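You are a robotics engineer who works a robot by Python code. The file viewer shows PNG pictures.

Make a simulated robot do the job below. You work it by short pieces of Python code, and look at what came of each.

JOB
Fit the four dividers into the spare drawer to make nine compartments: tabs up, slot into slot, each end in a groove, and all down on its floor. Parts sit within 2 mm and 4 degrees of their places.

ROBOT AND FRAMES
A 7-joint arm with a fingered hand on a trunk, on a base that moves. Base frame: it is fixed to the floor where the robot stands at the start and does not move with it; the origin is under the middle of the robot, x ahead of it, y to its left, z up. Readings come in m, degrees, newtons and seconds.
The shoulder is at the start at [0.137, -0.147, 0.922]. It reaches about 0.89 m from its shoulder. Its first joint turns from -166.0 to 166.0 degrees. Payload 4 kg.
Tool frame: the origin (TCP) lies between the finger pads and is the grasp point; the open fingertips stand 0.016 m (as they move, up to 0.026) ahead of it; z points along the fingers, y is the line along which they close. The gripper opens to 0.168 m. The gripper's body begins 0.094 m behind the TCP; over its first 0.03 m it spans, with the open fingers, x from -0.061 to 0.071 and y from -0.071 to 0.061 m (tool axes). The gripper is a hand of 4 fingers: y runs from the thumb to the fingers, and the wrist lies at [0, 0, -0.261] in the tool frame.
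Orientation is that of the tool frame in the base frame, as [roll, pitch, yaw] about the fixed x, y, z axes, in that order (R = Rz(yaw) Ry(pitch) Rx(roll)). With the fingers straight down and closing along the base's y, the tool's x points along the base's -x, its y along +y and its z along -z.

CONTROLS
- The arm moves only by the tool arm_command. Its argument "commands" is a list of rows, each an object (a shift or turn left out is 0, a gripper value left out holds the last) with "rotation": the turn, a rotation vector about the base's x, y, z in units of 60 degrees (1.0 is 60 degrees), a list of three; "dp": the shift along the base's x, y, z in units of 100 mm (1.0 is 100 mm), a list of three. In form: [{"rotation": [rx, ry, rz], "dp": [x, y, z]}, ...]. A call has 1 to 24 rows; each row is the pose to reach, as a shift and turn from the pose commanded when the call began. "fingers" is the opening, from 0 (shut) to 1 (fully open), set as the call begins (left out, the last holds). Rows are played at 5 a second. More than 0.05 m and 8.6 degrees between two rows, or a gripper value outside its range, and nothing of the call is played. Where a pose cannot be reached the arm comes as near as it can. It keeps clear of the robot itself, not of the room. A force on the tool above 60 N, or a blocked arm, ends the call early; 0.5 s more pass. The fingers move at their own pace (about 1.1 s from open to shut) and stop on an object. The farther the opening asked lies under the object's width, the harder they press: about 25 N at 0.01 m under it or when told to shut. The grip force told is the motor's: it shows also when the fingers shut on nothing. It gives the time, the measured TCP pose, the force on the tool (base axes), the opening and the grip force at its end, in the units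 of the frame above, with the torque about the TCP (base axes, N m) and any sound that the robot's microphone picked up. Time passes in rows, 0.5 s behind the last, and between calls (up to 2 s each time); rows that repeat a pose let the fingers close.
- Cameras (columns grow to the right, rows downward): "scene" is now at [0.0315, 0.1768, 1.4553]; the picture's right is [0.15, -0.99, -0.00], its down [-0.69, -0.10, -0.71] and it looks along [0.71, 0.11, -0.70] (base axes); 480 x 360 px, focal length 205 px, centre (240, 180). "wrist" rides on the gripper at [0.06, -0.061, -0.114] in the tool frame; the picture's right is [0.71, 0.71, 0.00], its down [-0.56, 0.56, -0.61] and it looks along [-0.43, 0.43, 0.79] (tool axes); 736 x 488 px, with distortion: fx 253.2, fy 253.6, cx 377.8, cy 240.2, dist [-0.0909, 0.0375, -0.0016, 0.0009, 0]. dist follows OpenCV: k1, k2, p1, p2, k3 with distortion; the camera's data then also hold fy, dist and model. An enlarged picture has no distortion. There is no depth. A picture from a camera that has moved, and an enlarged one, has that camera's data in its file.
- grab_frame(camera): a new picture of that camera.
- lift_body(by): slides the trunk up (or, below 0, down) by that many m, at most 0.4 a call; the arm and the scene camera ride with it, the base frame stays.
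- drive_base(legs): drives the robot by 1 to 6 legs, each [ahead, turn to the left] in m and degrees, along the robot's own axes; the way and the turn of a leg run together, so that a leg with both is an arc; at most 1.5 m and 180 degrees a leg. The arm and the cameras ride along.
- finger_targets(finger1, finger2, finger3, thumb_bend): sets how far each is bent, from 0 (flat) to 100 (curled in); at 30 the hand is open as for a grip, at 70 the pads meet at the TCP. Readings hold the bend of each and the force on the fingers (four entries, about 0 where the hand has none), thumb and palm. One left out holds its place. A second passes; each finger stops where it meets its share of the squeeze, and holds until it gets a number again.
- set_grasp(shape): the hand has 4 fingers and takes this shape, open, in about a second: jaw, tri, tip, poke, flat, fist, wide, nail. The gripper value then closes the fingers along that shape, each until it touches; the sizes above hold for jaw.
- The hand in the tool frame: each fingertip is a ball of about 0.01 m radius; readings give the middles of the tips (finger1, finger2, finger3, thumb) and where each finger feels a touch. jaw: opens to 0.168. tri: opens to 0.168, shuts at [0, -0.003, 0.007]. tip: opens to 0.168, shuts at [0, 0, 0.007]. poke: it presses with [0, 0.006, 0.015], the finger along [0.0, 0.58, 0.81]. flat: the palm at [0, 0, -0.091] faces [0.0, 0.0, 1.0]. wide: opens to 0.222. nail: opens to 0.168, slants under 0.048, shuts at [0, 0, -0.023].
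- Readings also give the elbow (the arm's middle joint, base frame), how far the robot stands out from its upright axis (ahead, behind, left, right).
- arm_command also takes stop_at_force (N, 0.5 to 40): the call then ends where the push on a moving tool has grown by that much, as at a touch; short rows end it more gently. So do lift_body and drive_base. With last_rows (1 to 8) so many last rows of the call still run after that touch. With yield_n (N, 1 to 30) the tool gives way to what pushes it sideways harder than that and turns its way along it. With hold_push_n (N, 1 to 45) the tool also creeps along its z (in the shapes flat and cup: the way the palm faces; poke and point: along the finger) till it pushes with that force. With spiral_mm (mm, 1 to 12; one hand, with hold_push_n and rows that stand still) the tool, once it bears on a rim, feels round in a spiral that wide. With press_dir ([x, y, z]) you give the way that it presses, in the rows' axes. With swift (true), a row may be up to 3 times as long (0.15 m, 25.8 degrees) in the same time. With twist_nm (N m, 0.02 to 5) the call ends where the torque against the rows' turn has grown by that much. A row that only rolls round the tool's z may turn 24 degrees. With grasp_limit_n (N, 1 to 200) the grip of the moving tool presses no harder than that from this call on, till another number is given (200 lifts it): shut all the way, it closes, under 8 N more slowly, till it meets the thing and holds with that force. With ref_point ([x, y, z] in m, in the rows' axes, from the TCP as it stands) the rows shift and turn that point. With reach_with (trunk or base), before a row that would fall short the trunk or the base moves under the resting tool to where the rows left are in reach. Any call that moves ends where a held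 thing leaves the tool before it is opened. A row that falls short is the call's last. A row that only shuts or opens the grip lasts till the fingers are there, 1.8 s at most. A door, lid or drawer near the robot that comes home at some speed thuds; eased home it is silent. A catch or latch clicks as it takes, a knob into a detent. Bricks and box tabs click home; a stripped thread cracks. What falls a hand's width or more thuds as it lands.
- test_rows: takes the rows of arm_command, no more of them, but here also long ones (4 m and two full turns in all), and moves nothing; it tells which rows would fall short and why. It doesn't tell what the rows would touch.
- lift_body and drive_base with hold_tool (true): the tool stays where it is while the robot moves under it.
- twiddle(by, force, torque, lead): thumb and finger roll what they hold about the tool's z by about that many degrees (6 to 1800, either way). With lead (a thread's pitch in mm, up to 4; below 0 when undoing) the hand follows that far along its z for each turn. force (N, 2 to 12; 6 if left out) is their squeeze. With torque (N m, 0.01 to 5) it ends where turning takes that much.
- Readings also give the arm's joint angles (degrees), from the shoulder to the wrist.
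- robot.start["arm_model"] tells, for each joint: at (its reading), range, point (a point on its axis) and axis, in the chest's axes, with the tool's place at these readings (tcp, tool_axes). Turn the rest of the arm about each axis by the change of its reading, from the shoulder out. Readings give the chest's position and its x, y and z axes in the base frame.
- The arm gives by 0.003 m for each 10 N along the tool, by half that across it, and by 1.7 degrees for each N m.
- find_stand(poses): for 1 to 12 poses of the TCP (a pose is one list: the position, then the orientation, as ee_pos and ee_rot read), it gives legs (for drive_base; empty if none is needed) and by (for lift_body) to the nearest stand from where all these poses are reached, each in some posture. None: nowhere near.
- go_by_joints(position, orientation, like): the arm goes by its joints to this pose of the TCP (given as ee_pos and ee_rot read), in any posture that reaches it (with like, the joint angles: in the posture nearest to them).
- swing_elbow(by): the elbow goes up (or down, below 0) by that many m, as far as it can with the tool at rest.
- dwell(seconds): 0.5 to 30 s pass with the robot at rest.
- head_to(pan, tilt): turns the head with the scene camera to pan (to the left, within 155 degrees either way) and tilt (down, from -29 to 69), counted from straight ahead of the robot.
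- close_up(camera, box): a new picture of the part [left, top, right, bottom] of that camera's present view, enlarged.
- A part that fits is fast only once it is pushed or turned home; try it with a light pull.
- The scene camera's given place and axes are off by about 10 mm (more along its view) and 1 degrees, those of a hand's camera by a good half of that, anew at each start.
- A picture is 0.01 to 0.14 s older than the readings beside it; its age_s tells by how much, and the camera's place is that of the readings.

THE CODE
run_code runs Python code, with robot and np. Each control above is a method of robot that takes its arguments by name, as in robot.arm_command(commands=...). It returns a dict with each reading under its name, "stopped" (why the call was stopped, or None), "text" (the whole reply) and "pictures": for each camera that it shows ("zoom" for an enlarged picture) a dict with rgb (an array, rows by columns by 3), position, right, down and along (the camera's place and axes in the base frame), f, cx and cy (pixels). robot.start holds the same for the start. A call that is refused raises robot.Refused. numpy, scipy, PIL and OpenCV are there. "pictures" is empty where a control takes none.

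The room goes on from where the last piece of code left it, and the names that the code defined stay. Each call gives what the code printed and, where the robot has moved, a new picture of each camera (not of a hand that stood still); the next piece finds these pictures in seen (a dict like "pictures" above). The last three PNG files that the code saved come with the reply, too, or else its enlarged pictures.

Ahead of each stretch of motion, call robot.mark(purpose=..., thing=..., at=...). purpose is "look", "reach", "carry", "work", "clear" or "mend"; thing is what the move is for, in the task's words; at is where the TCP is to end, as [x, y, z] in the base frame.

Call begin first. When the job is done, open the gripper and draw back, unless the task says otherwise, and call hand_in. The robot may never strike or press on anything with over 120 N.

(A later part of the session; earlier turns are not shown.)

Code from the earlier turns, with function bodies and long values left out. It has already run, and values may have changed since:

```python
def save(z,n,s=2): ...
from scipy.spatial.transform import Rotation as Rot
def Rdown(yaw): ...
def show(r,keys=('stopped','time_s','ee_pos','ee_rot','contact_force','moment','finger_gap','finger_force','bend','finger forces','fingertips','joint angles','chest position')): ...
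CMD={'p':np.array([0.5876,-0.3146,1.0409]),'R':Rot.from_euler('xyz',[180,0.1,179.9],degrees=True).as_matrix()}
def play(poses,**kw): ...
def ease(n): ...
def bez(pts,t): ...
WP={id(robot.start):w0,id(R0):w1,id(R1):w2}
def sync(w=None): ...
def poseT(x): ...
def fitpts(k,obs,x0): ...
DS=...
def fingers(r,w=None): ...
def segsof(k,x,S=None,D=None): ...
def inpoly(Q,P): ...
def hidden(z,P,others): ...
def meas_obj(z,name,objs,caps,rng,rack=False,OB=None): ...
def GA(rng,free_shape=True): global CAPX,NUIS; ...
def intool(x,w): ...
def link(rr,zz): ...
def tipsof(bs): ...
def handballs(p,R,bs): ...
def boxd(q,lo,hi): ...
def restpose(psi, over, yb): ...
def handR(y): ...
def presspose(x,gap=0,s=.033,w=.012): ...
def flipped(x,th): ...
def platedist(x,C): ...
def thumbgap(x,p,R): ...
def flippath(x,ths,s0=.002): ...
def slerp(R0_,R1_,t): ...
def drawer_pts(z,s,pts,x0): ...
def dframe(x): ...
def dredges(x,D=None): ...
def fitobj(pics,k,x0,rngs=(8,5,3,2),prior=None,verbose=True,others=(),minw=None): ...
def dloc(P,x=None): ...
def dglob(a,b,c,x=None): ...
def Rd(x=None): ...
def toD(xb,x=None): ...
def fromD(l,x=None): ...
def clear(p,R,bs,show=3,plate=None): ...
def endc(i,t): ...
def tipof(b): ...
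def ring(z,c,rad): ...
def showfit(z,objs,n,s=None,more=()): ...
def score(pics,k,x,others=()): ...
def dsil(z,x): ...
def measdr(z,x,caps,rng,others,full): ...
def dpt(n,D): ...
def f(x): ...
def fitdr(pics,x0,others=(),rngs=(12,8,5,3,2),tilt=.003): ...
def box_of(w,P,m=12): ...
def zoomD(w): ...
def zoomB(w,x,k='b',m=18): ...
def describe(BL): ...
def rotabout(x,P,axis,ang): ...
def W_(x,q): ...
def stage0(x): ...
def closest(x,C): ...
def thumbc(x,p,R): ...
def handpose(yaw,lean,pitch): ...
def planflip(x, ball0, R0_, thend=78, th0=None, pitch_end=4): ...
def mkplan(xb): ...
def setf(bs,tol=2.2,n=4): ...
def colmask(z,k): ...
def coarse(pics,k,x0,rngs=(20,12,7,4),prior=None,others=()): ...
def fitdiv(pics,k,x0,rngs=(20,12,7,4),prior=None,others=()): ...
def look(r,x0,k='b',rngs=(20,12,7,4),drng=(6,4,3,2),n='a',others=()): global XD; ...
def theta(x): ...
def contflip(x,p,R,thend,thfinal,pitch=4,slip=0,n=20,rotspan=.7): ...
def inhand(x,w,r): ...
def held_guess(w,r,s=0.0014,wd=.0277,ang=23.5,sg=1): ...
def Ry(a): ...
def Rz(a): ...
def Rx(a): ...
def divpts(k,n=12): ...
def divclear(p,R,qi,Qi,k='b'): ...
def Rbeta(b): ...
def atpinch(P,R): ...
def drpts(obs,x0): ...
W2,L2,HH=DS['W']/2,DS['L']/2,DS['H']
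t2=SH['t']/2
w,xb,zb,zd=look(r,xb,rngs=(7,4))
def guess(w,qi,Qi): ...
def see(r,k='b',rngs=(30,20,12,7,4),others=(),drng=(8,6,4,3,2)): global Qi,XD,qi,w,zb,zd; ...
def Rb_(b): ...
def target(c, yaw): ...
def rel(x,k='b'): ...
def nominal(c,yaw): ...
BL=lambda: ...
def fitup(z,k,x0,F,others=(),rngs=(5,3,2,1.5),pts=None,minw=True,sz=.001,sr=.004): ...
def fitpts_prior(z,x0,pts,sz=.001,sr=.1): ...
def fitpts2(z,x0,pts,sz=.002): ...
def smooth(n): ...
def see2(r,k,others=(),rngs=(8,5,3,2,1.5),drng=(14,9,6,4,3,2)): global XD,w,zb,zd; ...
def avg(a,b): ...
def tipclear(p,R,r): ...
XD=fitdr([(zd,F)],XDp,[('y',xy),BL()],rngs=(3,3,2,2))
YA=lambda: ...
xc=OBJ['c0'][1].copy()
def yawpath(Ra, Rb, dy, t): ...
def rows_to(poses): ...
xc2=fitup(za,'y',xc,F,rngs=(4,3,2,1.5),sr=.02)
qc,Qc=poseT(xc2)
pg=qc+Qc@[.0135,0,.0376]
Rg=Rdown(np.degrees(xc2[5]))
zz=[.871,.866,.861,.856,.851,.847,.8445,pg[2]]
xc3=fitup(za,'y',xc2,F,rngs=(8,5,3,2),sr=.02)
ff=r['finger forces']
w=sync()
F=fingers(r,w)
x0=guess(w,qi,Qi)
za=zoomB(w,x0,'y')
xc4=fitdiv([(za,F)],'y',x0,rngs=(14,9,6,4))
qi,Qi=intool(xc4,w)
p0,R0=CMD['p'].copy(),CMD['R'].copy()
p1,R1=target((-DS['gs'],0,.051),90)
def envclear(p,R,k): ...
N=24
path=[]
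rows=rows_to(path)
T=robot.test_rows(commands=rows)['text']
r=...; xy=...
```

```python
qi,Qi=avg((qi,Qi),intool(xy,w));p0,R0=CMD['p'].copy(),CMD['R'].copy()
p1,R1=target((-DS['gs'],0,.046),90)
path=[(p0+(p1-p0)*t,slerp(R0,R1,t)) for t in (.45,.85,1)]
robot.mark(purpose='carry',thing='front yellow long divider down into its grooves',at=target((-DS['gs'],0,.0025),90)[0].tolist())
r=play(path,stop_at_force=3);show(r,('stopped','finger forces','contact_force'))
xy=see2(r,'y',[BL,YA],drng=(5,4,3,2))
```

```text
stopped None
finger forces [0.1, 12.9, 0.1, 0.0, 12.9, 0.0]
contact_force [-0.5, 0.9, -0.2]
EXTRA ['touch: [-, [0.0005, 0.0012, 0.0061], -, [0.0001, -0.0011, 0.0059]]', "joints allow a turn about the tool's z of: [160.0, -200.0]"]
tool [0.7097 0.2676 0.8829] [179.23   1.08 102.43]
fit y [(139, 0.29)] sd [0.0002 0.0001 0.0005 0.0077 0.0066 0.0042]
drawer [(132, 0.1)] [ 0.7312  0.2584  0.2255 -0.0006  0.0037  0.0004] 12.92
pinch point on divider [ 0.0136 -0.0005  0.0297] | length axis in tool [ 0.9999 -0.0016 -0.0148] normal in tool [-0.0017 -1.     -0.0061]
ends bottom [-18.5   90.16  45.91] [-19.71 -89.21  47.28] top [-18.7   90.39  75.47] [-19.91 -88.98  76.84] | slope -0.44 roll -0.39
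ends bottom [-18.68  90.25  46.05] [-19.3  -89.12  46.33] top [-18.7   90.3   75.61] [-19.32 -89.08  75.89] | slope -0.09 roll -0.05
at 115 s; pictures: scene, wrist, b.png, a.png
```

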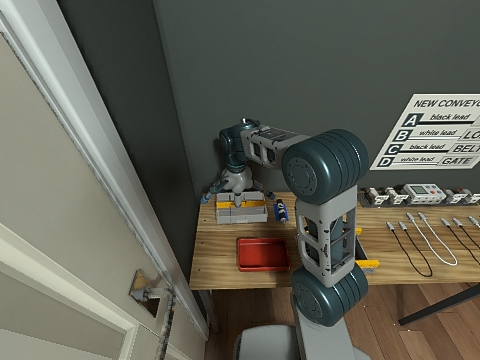

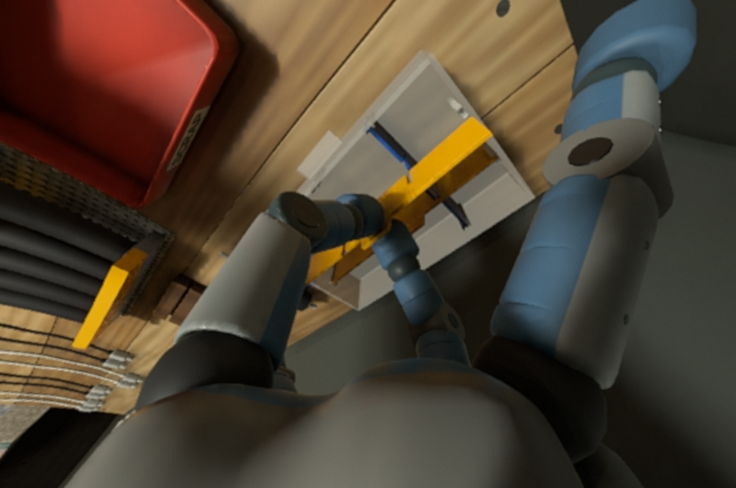

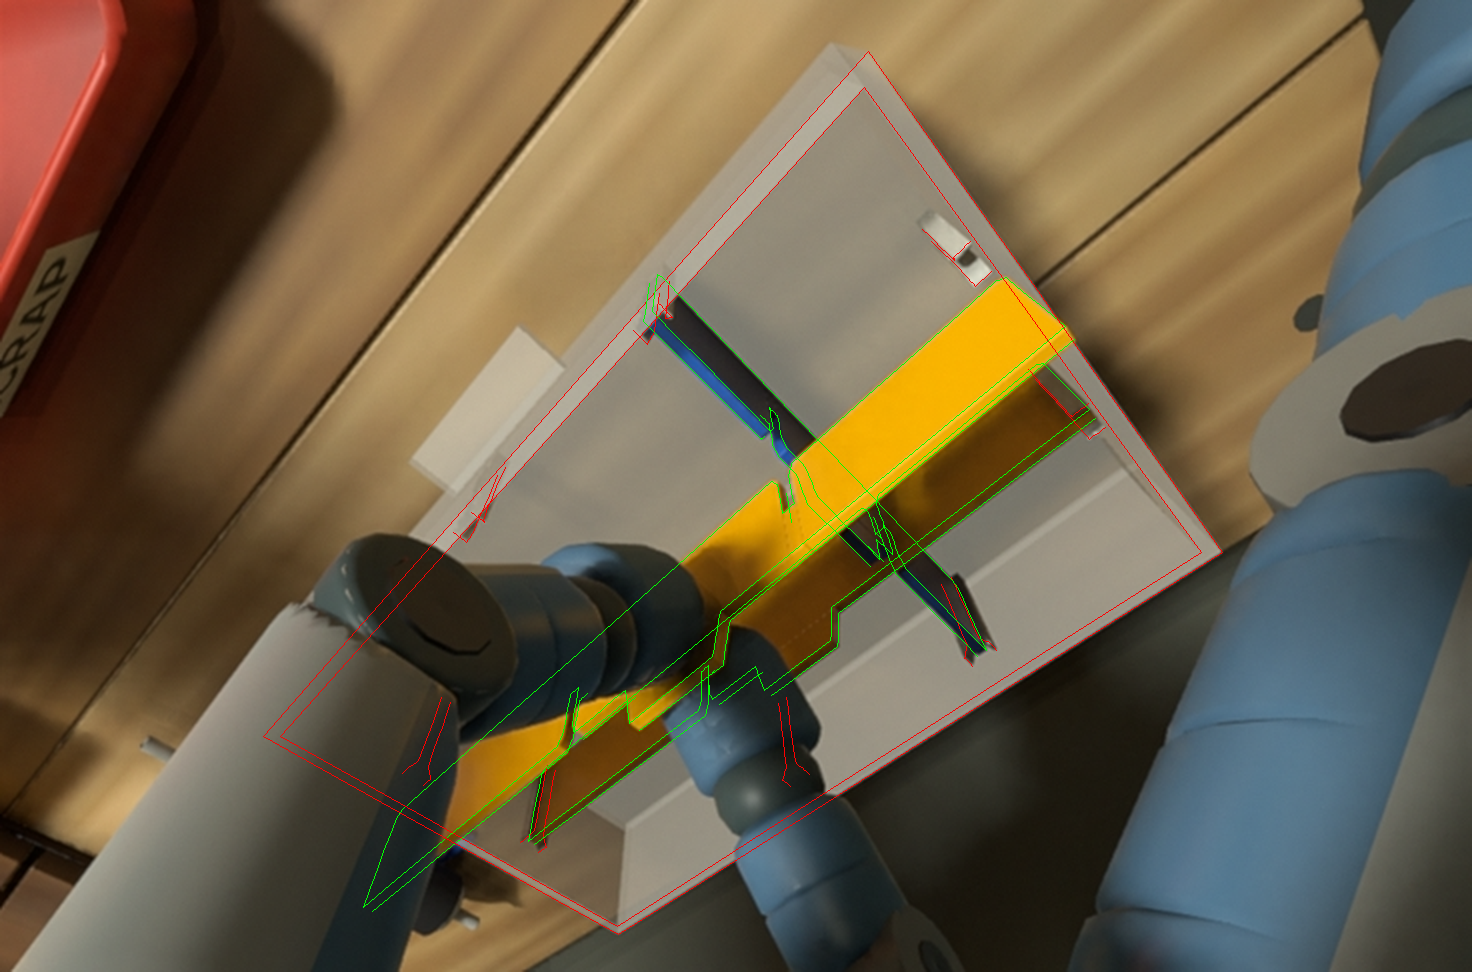

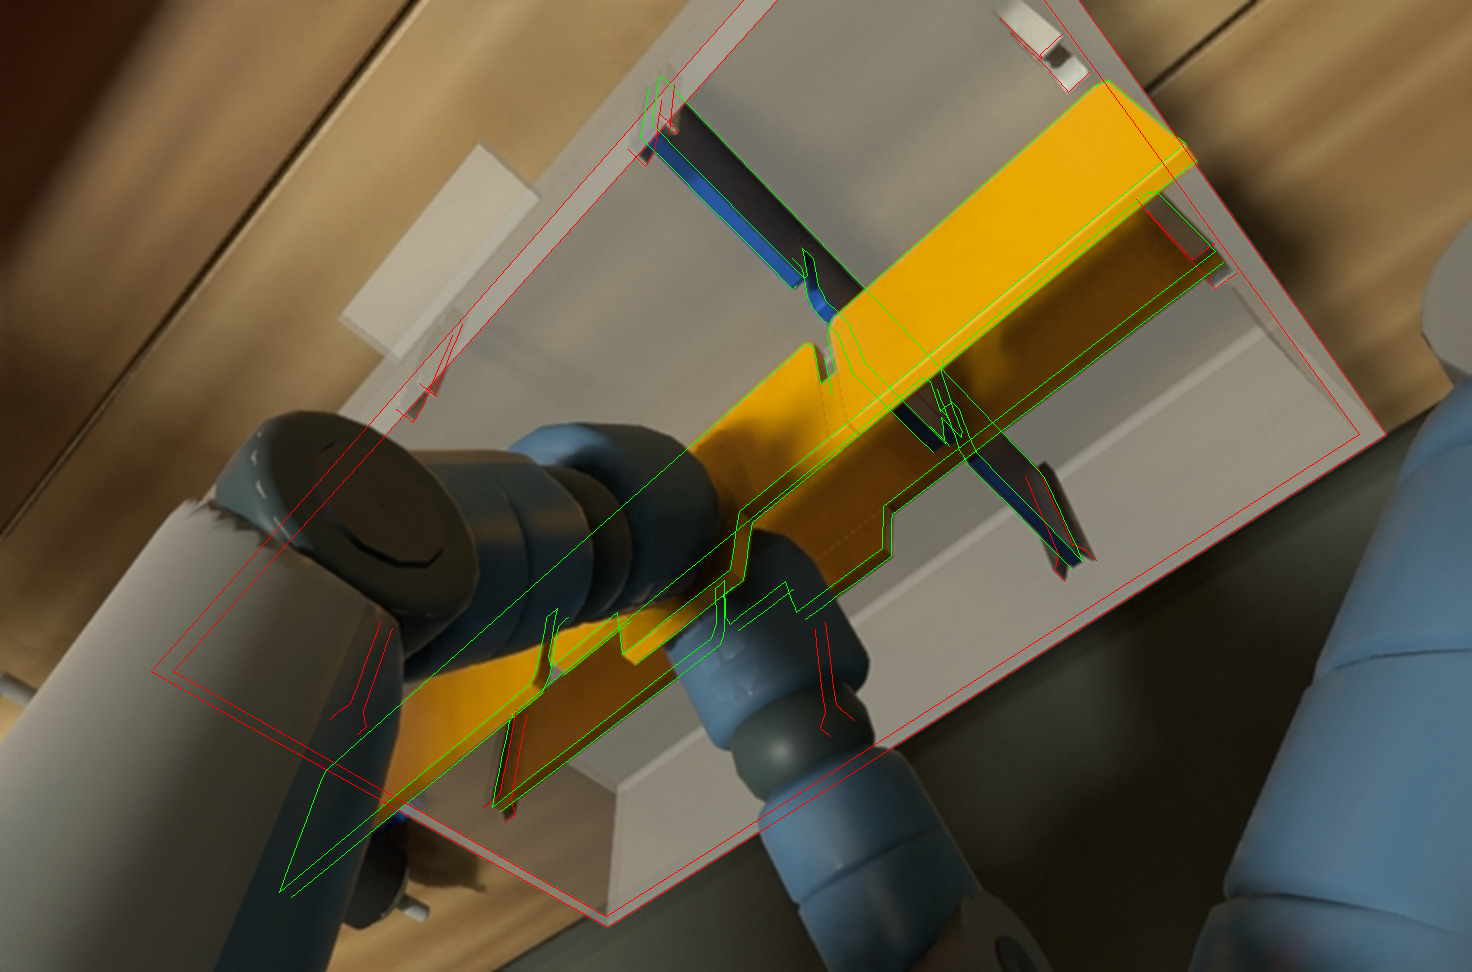

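```python
qi,Qi=avg((qi,Qi),intool(xy,w))
path=[target((-DS['gs']+.0003,.0002,z_),90) for z_ in (.045,.0435,.0415,.039,.036,.033,.030,.027,.024,.020)]
r=play(path,stop_at_force=3);show(r,('stopped','finger forces','contact_force'))
xy=see2(r,'y',[BL,YA],drng=(4,3,2,2))
```

```text
stopped stopped in row 10: the force on the tool changed by as much as was asked; the commanded pose now lies on the row's line, as far along as the tool got
finger forces [0.0, 14.0, 0.0, 0.0, 13.9, 0.0]
contact_force [0.1, 0.5, -0.1]
EXTRA ['touch: [-, [0.0003, 0.0008, 0.0057], -, [0.0004, -0.0009, 0.0059]]', "joints allow a turn about the tool's z of: [160.0, -200.0]", "stopped in row 10: the force on the tool changed by as much as was asked; the commanded pose now lies on the row's line, as far along as the tool got"]
tool [0.7076 0.266  0.8633] [179.68   0.54 102.87]
fit y [(61, 1.08)] sd [0.0007 0.0004 0.0017 0.0251 0.0138 0.0107]
drawer [(119, 0.1)] [0.7301 0.2579 0.2243 0.0002 0.0021 0.0003] 12.85
pinch point on divider [ 0.0147 -0.0008  0.0275] | length axis in tool [ 0.9973  0.0168 -0.071 ] normal in tool [ 0.0176 -0.9998  0.0113]
ends bottom [-19.06  89.78  32.83] [-21.95 -89.26  22.14] top [-19.59  88.02  62.33] [-22.48 -91.01  51.64] | slope 3.42 roll -0.97
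ends bottom [-20.72  89.49  26.46] [-20.07 -89.88  25.32] top [-20.61  89.3   56.02] [-19.96 -90.07  54.88] | slope 0.36 roll 0.21
at 118 s; pictures: scene, wrist, b.png, a.png
```

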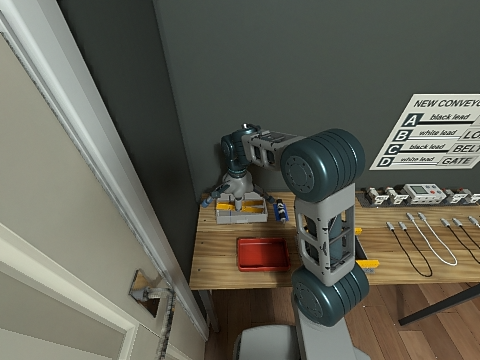

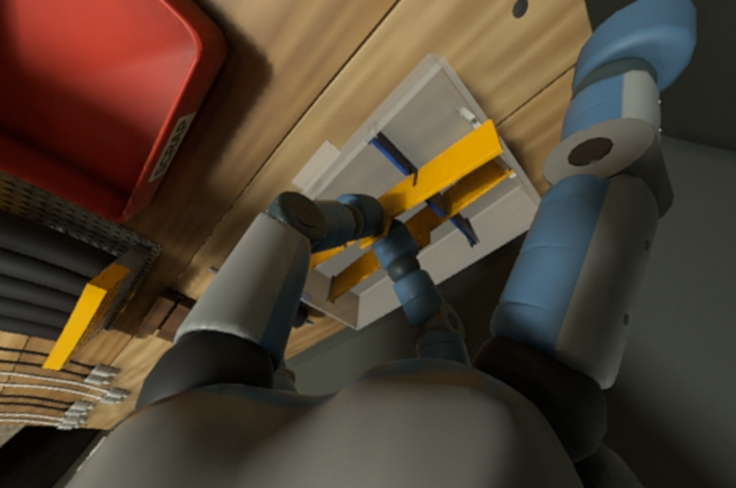

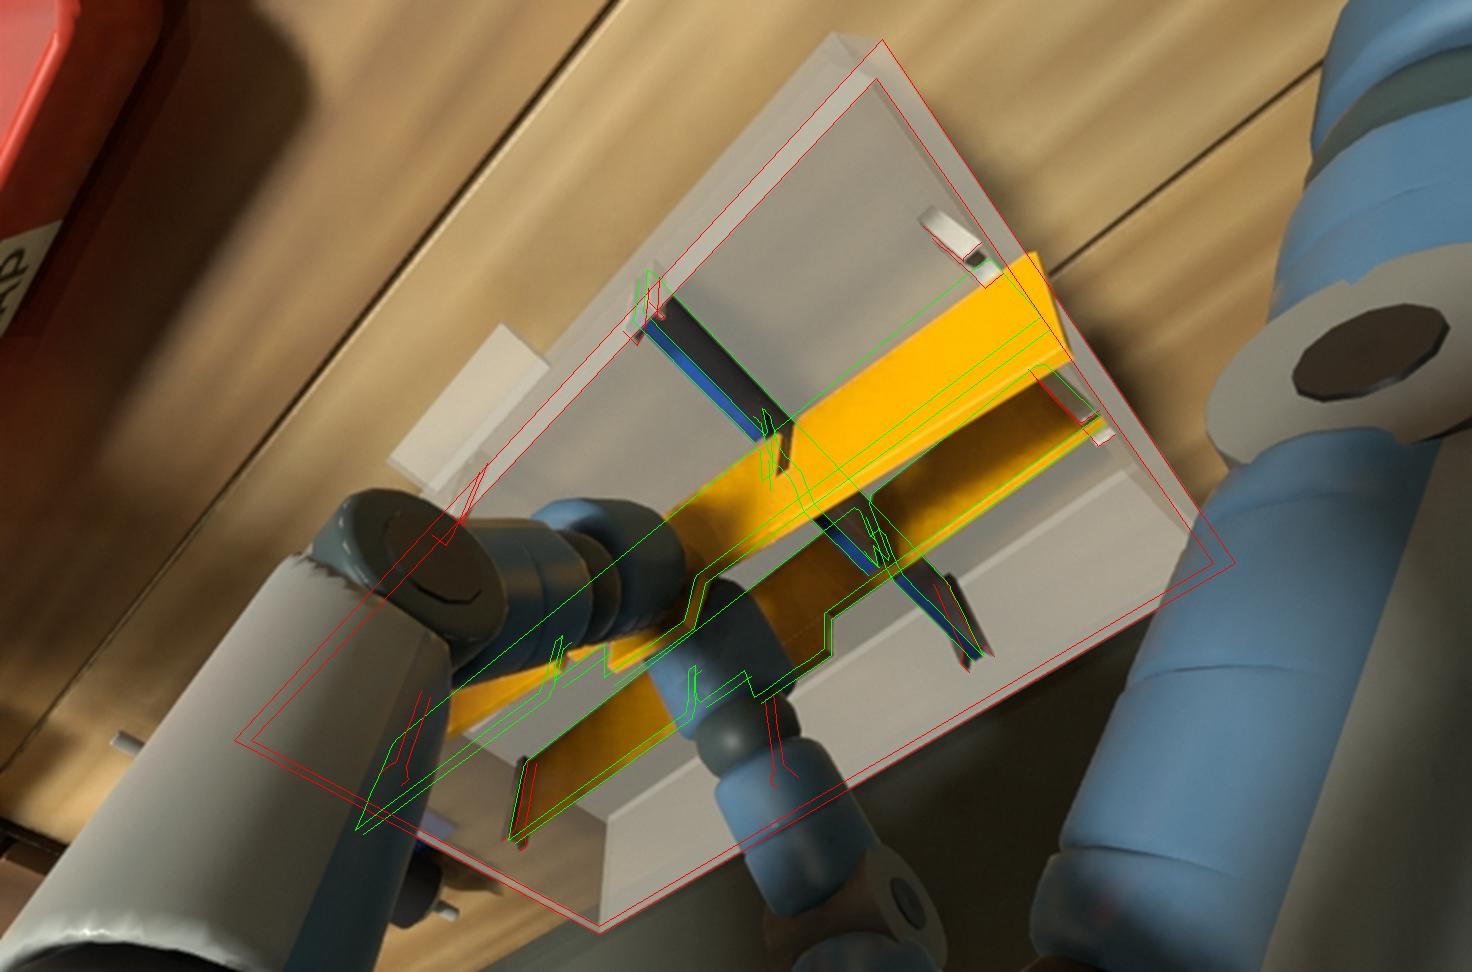

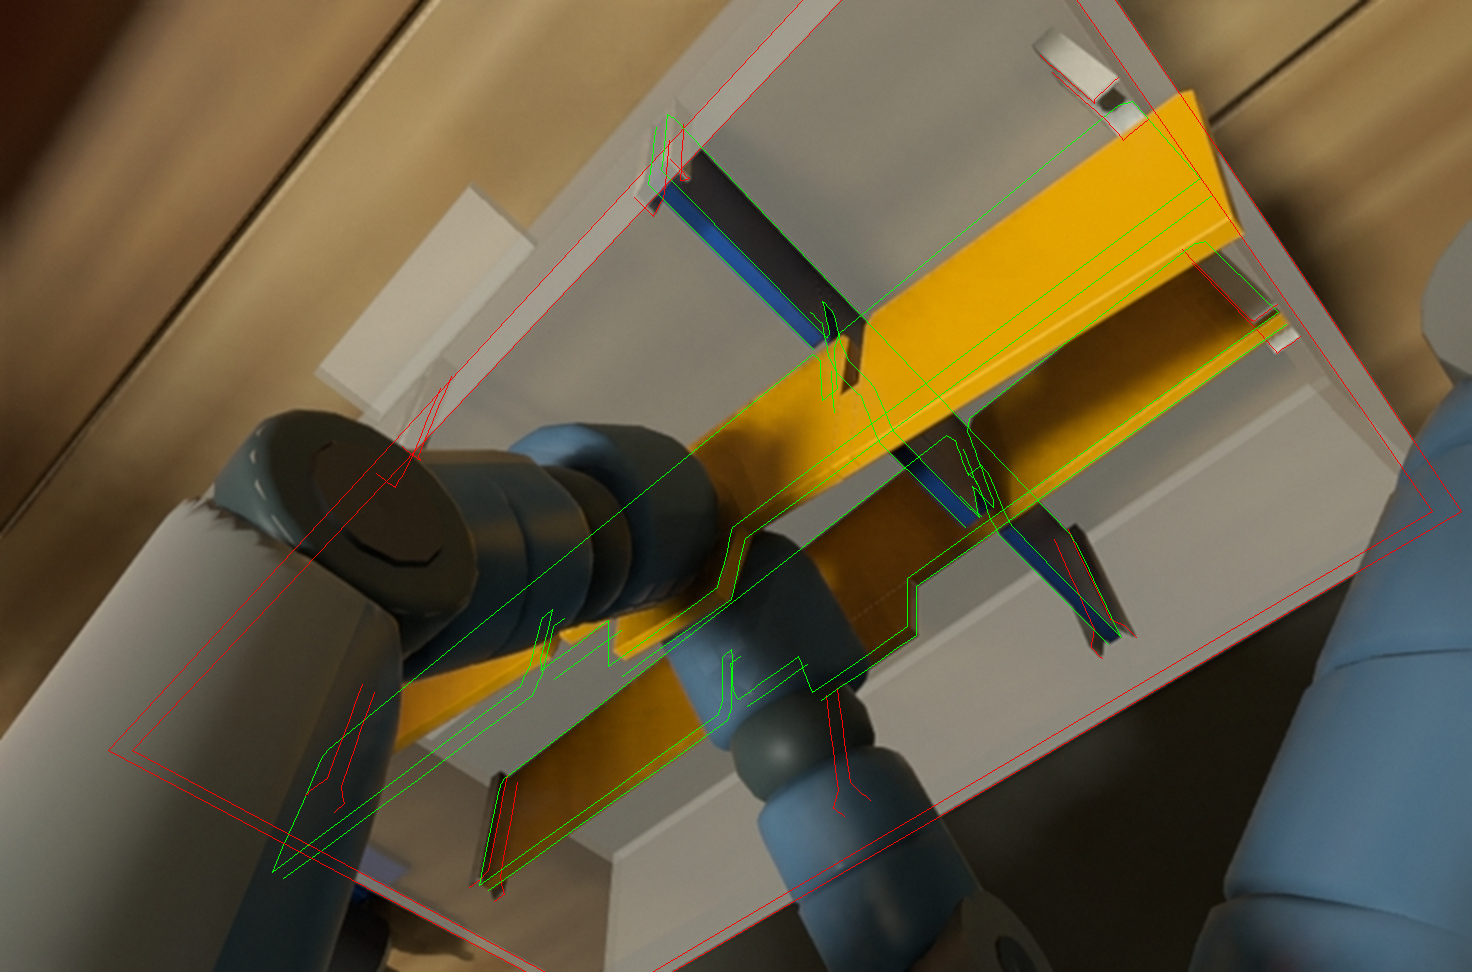

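```python
F=fingers(r,w)
x_=fitpts('y',[(zb,2,(.0897,t2,.0017),(1192,90)),(zb,2,(.0897,-t2,.0296),(1244,233)),(zb,2,(.042,t2,.0151),(850,388)),(zb,2,(.0031,-t2,.0405),(624,660)),(zb,2,(-.0135,-t2,.0296),(566,642))],xy)
xy=fitobj([(zb,F)],'y',x_,rngs=(4,3,2,1.5));inhand(xy,w,r);rel(xy,'y');showfit(zb,[('y',xy),('d',XD)],'a')
q,Q=poseT(toD(xy));print('slot mouth',q+Q@[.0395,0,0],q+Q@[.0445,0,0])
s=robot.grab_frame(camera='scene')['pictures']['scene'];zs=zoomD(s);save(zs,'b',2);print(r['fingertips'],r['moment'] if 'moment' in r else '')
```

```text
pts [ 0.2  0.5  1.2  0.  -3.1 -0.  -0.4 -2.1  1.9  1.7]
fit y [(141, 0.3)] sd [0.0002 0.0002 0.0005 0.0059 0.0061 0.0031]
pinch point on divider [ 0.0136 -0.0003  0.0299] | length axis in tool [ 0.9693 -0.0001 -0.2459] normal in tool [-0.0006 -1.     -0.0019]
ends bottom [-20.28  94.23  44.6 ] [-19.96 -80.13   2.5 ] top [-20.37  87.29  73.34] [-20.05 -87.07  31.24] | slope 13.57 roll -0.21
slot mouth [-0.0202  0.0454  0.0328] [-0.0202  0.0503  0.034 ]
[[0.1177, -0.0002, -0.0076], [0.0002, 0.0077, 0.0062], [-0.1217, 0.0005, -0.0106], [0.0005, -0.0074, 0.0064]] [0.03, 0.01, 0.0]
at 118 s; pictures: a.png, b.png
```

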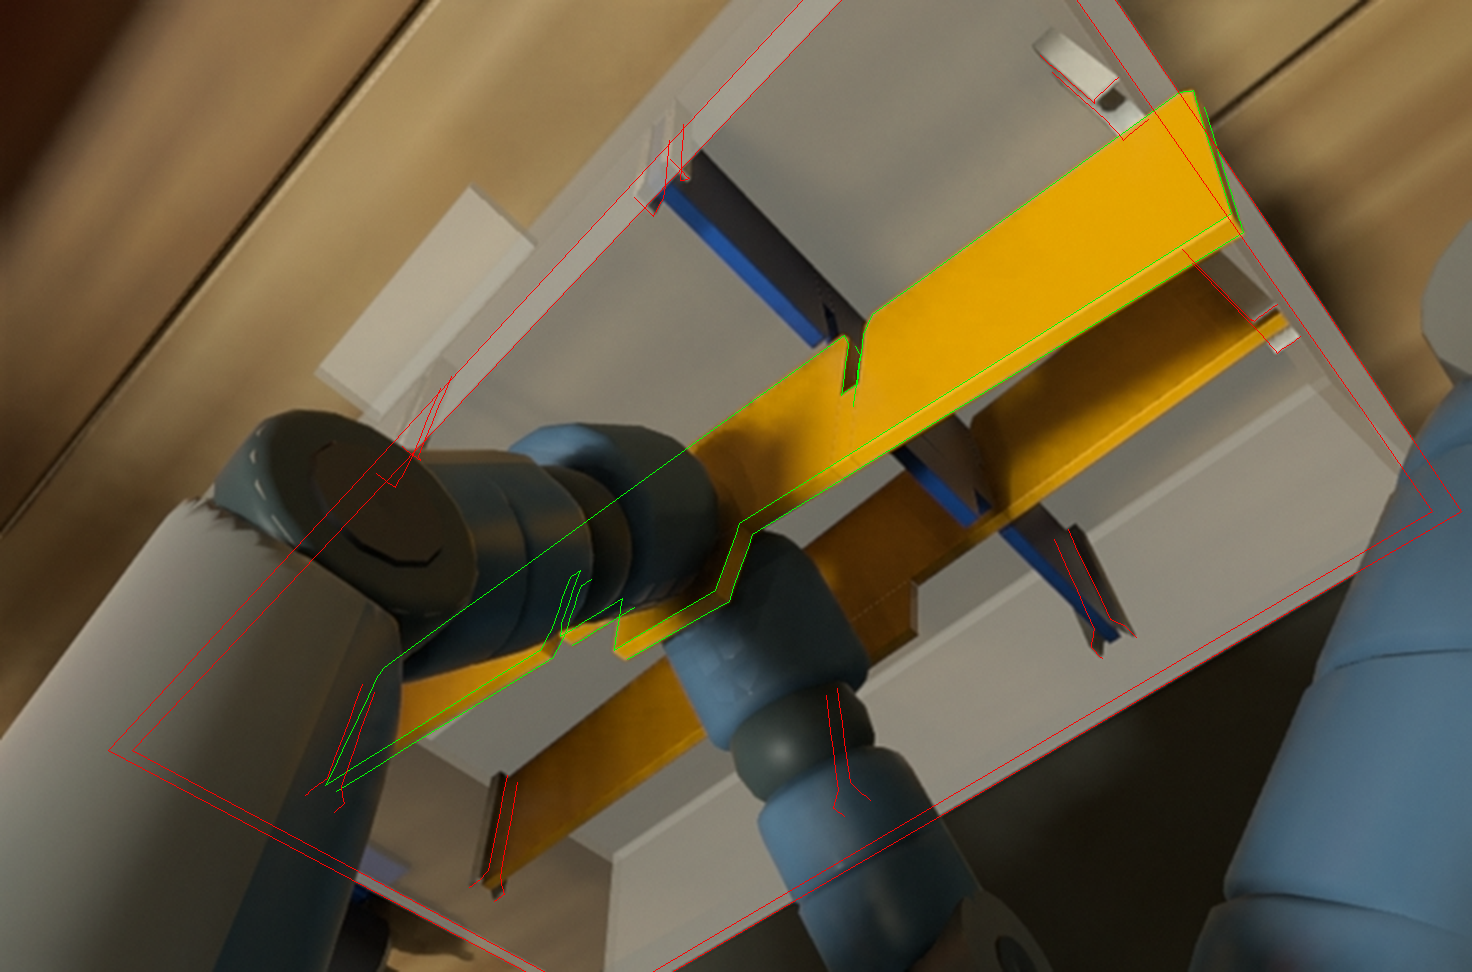

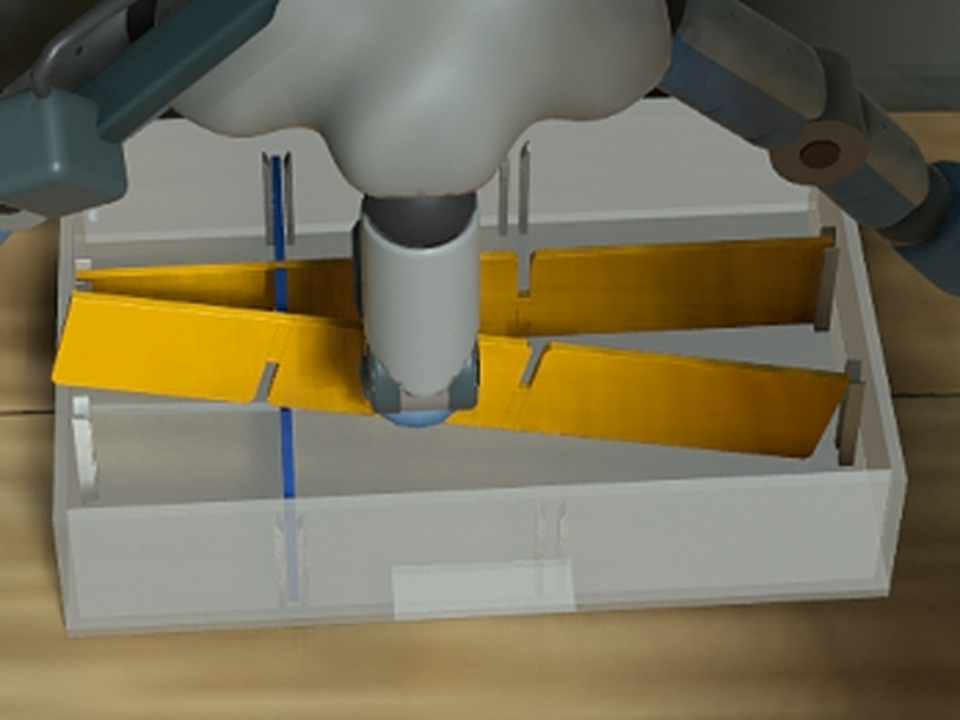

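```python
p0,R0=CMD['p'].copy(),CMD['R'].copy();m_=qi+Qi@[.0136,0,.0299];P0=p0+R0@m_;print(dloc(P0))
P1=dglob(-DS['gs'],.0138,.0735);R1=Rd()@Rx(-1.5)@Rd().T@R0
path=[atpinch(P0+(P1-P0)*t,slerp(R0,R1,t)) for t in ease(6)]
robot.mark(purpose='mend',thing='front yellow long divider: lift its left end off the rim',at=path[-1][0].tolist())
r=play(path,stop_at_force=5);show(r,('stopped','finger forces','contact_force'))
w=sync();WP[id(r)]=w;F=fingers(r,w);zd=zoomD(w);best=None
Q0=Qi.copy()
def twisted(a): Q=Q0@Ry(-a);return m_-Q@[.0136,0,.0299],Q
zb=zoomB(w,guess(w,*twisted(5)),'y',24)
for a in (0,2,4,6,8,10):
    x=fitobj([(zb,F)],'y',guess(w,*twisted(a)),rngs=(10,6,4,2,1.5));print(a,np.degrees(np.arcsin(-intool(x,w)[1][2,0])))
showfit(zb,[('y',guess(w,*twisted(5)))],'a')
```

```text
[-0.0203  0.0132  0.0559]
stopped None
finger forces [0.0, 13.8, 0.0, 0.0, 13.9, 0.0]
contact_force [0.4, -0.3, -0.1]
EXTRA ['touch: [-, [0.0005, 0.0009, 0.006], -, [-0.0003, -0.0008, 0.006]]', "joints allow a turn about the tool's z of: [160.0, -200.0]"]
tool [0.7071 0.2661 0.8797] [179.8    2.36 102.79]
fit y [(138, 0.36)] sd [0.0004 0.0003 0.0008 0.0095 0.008  0.0052]
0 5.031519691297507
fit y [(131, 0.37)] sd [0.0003 0.0002 0.0006 0.0072 0.0066 0.0039]
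2 6.057150989367432
fit y [(132, 0.25)] sd [0.0003 0.0002 0.0006 0.0068 0.0064 0.0038]
4 6.078289125004491
fit y [(136, 0.37)] sd [0.0004 0.0004 0.001  0.0145 0.0122 0.0081]
6 5.722173159001382
fit y [(134, 0.38)] sd [0.0004 0.0004 0.0009 0.0143 0.0125 0.0081]
8 5.997489358508627
fit y [(134, 0.34)] sd [0.0004 0.0004 0.0009 0.0144 0.0123 0.008 ]
10 6.116390847244778
at 119 s; pictures: scene, wrist, a.png
```

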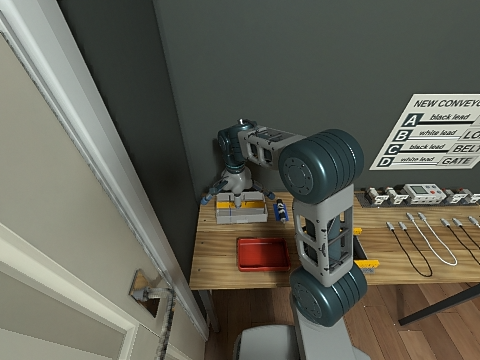

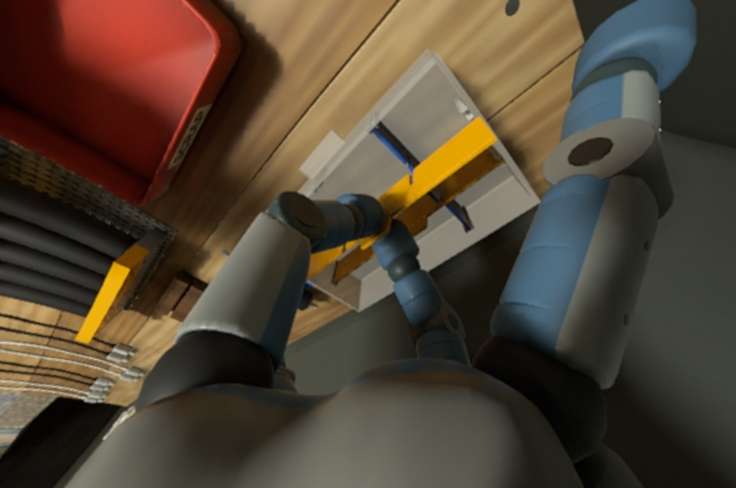

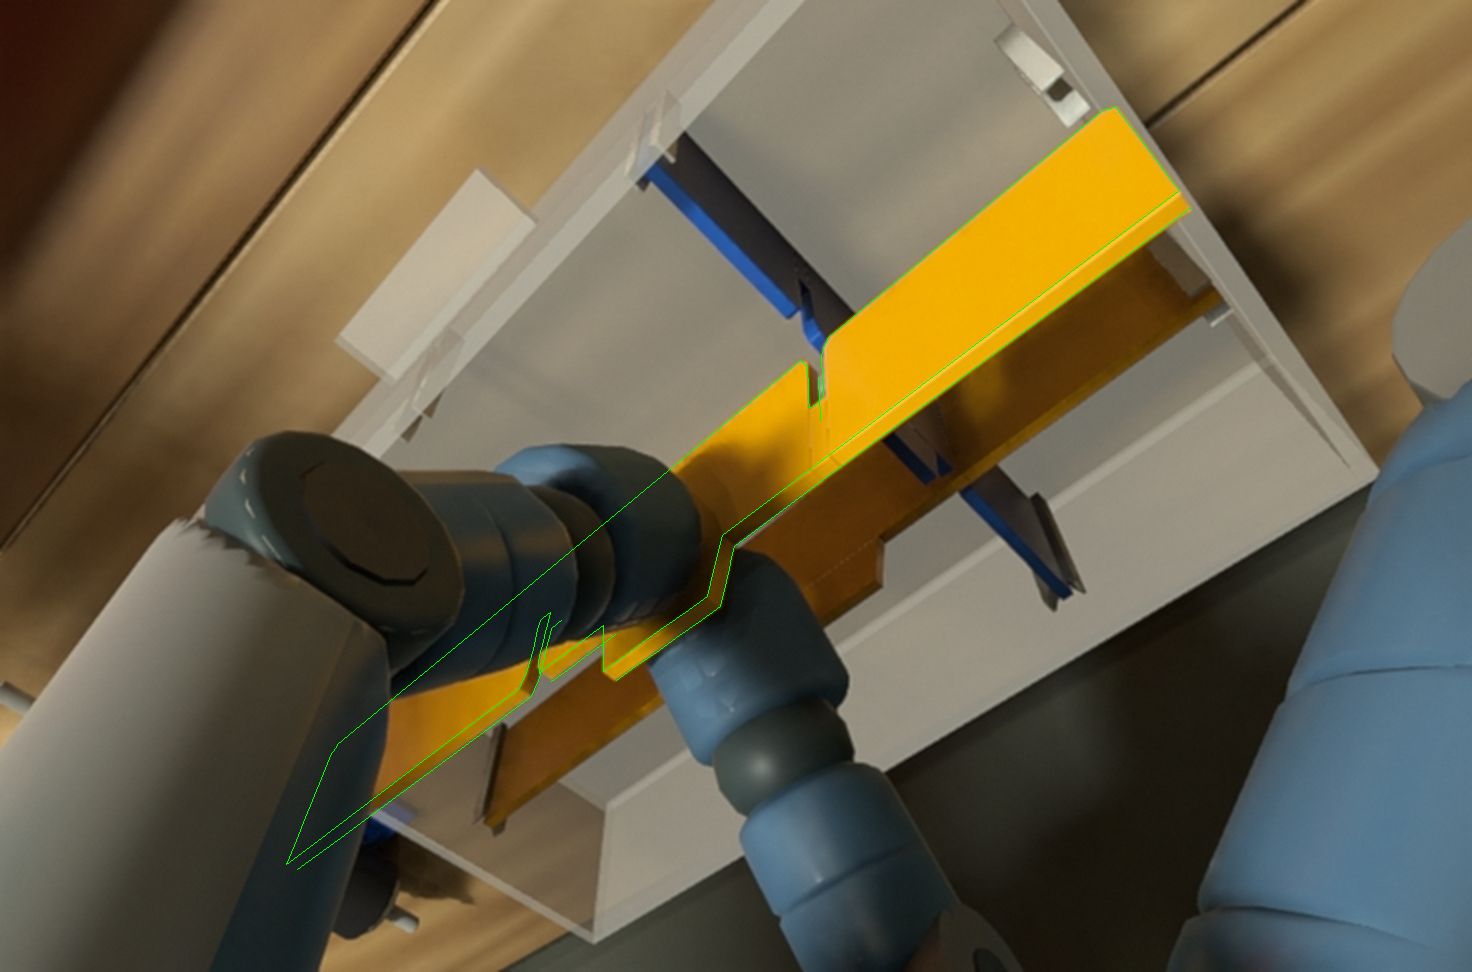

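```python
qi,Qi=twisted(5);x0=guess(w,qi,Qi)
XD=fitdr([(zd,F)],XD,[('y',x0),BL(),YA()],rngs=(5,4,3,2))
xy=fitobj([(zb,F)],'y',x0,rngs=(4,3,2,1.5));rel(x0,'y');rel(xy,'y');inhand(xy,w,r)
showfit(zd,[('y',xy),('d',XD)],'a')
s=robot.grab_frame(camera='scene')['pictures']['scene'];zs=zoomD(s)
Fs=fingers(r,w);XS=fitdr([(zs,Fs)],XD,[('y',xy),BL(),YA()],rngs=(10,6,4,3,2))
xd_=toD(xy);xs0=np.r_[dglob(*xd_[:3],XS),Rot.from_matrix(Rd(XS)@poseT(xd_)[1]).as_rotvec()]
showfit(zs,[('y',xs0),('d',XS)],'b',3)
```

```text
drawer [(127, 0.1)] [ 0.729   0.2574  0.2239 -0.0006  0.0014  0.0003] 12.83
fit y [(131, 0.37)] sd [0.0003 0.0002 0.0006 0.0071 0.0066 0.0039]
ends bottom [-19.92  91.36  48.04] [-19.57 -87.67  36.84] top [-19.75  89.51  77.54] [-19.39 -89.52  66.34] | slope 3.58 roll 0.33
ends bottom [-19.74  91.36  47.92] [-19.63 -87.65  36.55] top [-19.61  89.49  77.42] [-19.49 -89.53  66.05] | slope 3.64 roll 0.25
pinch point on divider [ 0.0137 -0.0003  0.0301] | length axis in tool [ 0.9944 -0.0011 -0.1059] normal in tool [-0.0019 -1.     -0.0078]
drawer [(170, 0.37)] [ 0.7294  0.2594  0.2246  0.     -0.      0.    ] 12.87
at 119 s; pictures: a.png, b.png
```

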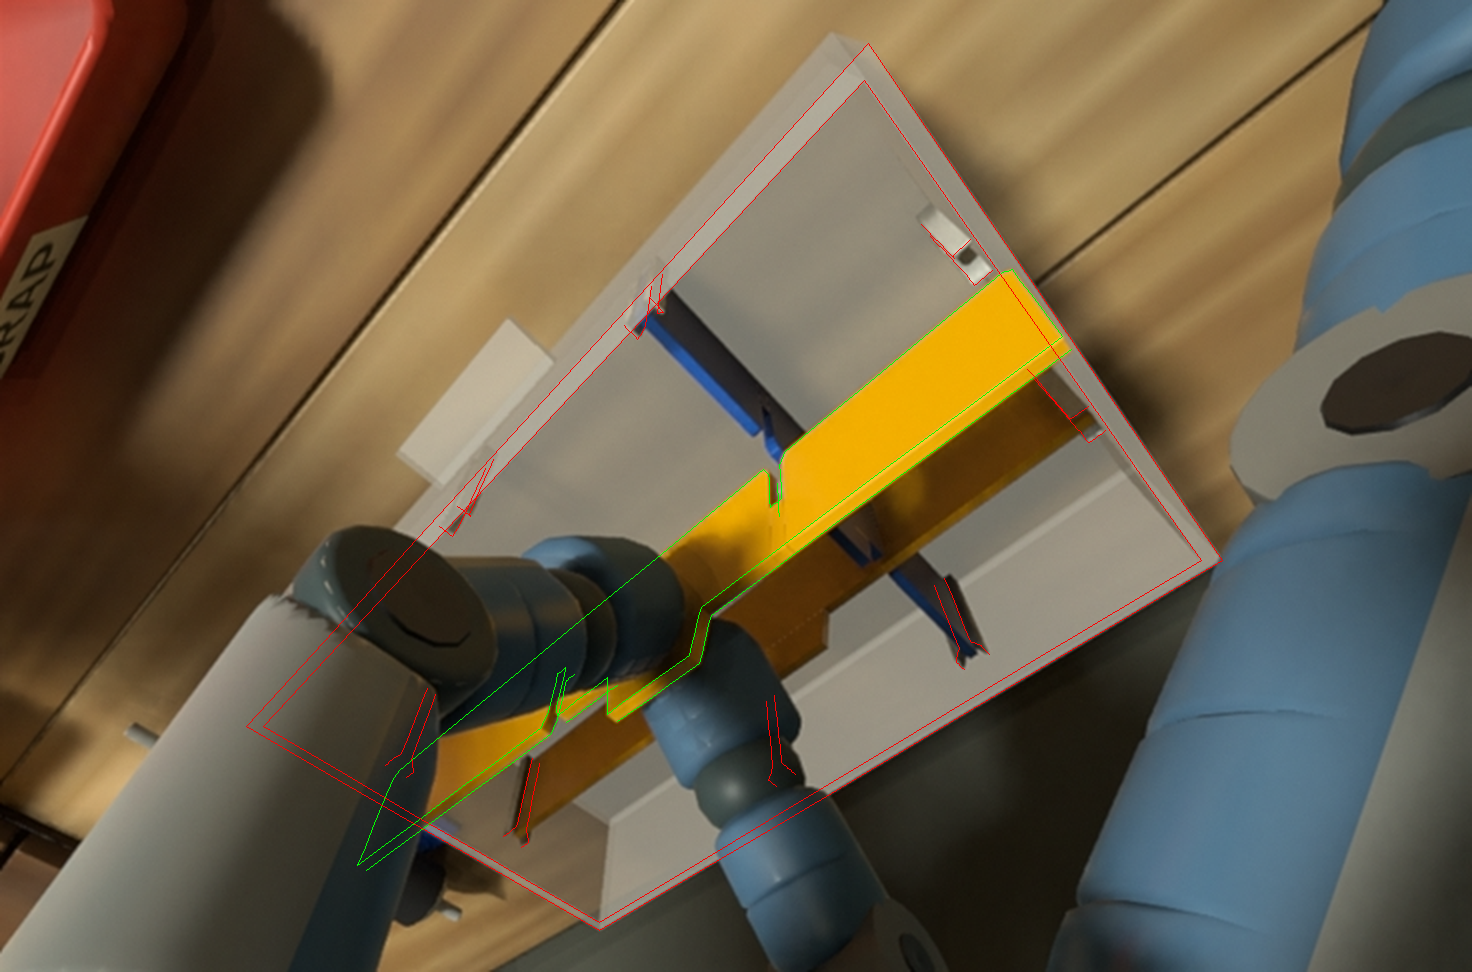

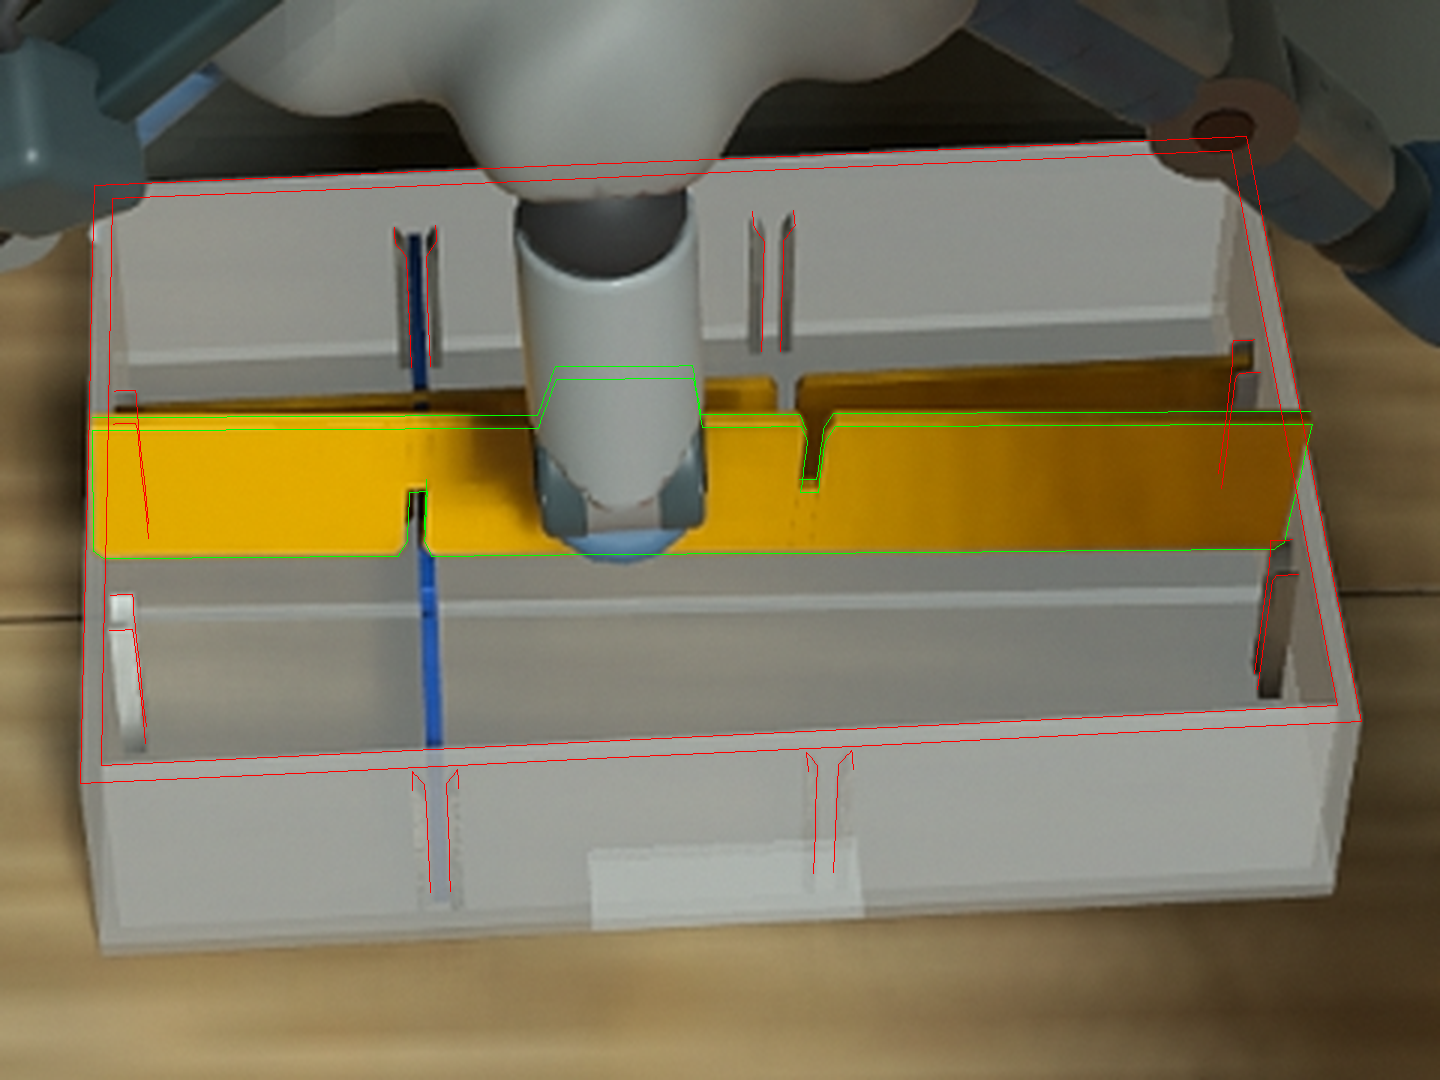

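```python
qi,Qi=avg((qi,Qi),intool(xy,w));p0,R0=CMD['p'].copy(),CMD['R'].copy()
def target2(c,yaw,slope=0):
    Q=Rd()@Rz(yaw)@Ry(-slope);R=Q@Qi.T;return dglob(*c)-R@qi,R
g=-DS['gs']
path=[target2((g,y_,z_),90,s_) for y_,z_,s_ in ((.0007,.0423,3.1),(-.0003,.0422,2.7),(-.0006,.0416,2.5),(-.0006,.040,2.4),(-.0005,.038,2.2),(-.0004,.0365,1.8),(-.0003,.035,1.3))]
robot.mark(purpose='carry',thing='front yellow long divider down into its grooves',at=target((g,0,.0025),90)[0].tolist())
r=play(path,stop_at_force=3);show(r,('stopped','finger forces','contact_force'))
xy=see2(r,'y',[BL,YA],drng=(5,4,3,2))
```

```text
stopped None
finger forces [0.0, 14.0, 0.1, 0.0, 14.0, 0.0]
contact_force [1.1, -0.8, 0.4]
EXTRA ['touch: [-, [0.0003, 0.0013, 0.006], -, [0.0001, -0.0018, 0.0061]]', "joints allow a turn about the tool's z of: [160.0, -200.0]"]
tool [0.7065 0.2653 0.8744] [179.5    4.35 102.86]
fit y [(150, 0.26)] sd [0.0002 0.0002 0.0004 0.0065 0.0068 0.0037]
drawer [(125, 0.1)] [0.7289 0.2577 0.2227 0.0014 0.003  0.0001] 12.76
pinch point on divider [ 0.0137 -0.0005  0.0297] | length axis in tool [ 0.9865  0.0007 -0.1638] normal in tool [-0.0003 -1.     -0.0062]
ends bottom [-20.63  90.74  42.7 ] [-20.21 -87.98  27.34] top [-20.69  88.21  72.15] [-20.26 -90.51  56.79] | slope 4.91 roll -0.12
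ends bottom [-20.68  89.26  37.86] [-19.91 -90.05  33.05] top [-20.67  88.47  67.41] [-19.9  -90.84  62.6 ] | slope 1.54 roll 0.02
at 121 s; pictures: scene, wrist, b.png, a.png
```

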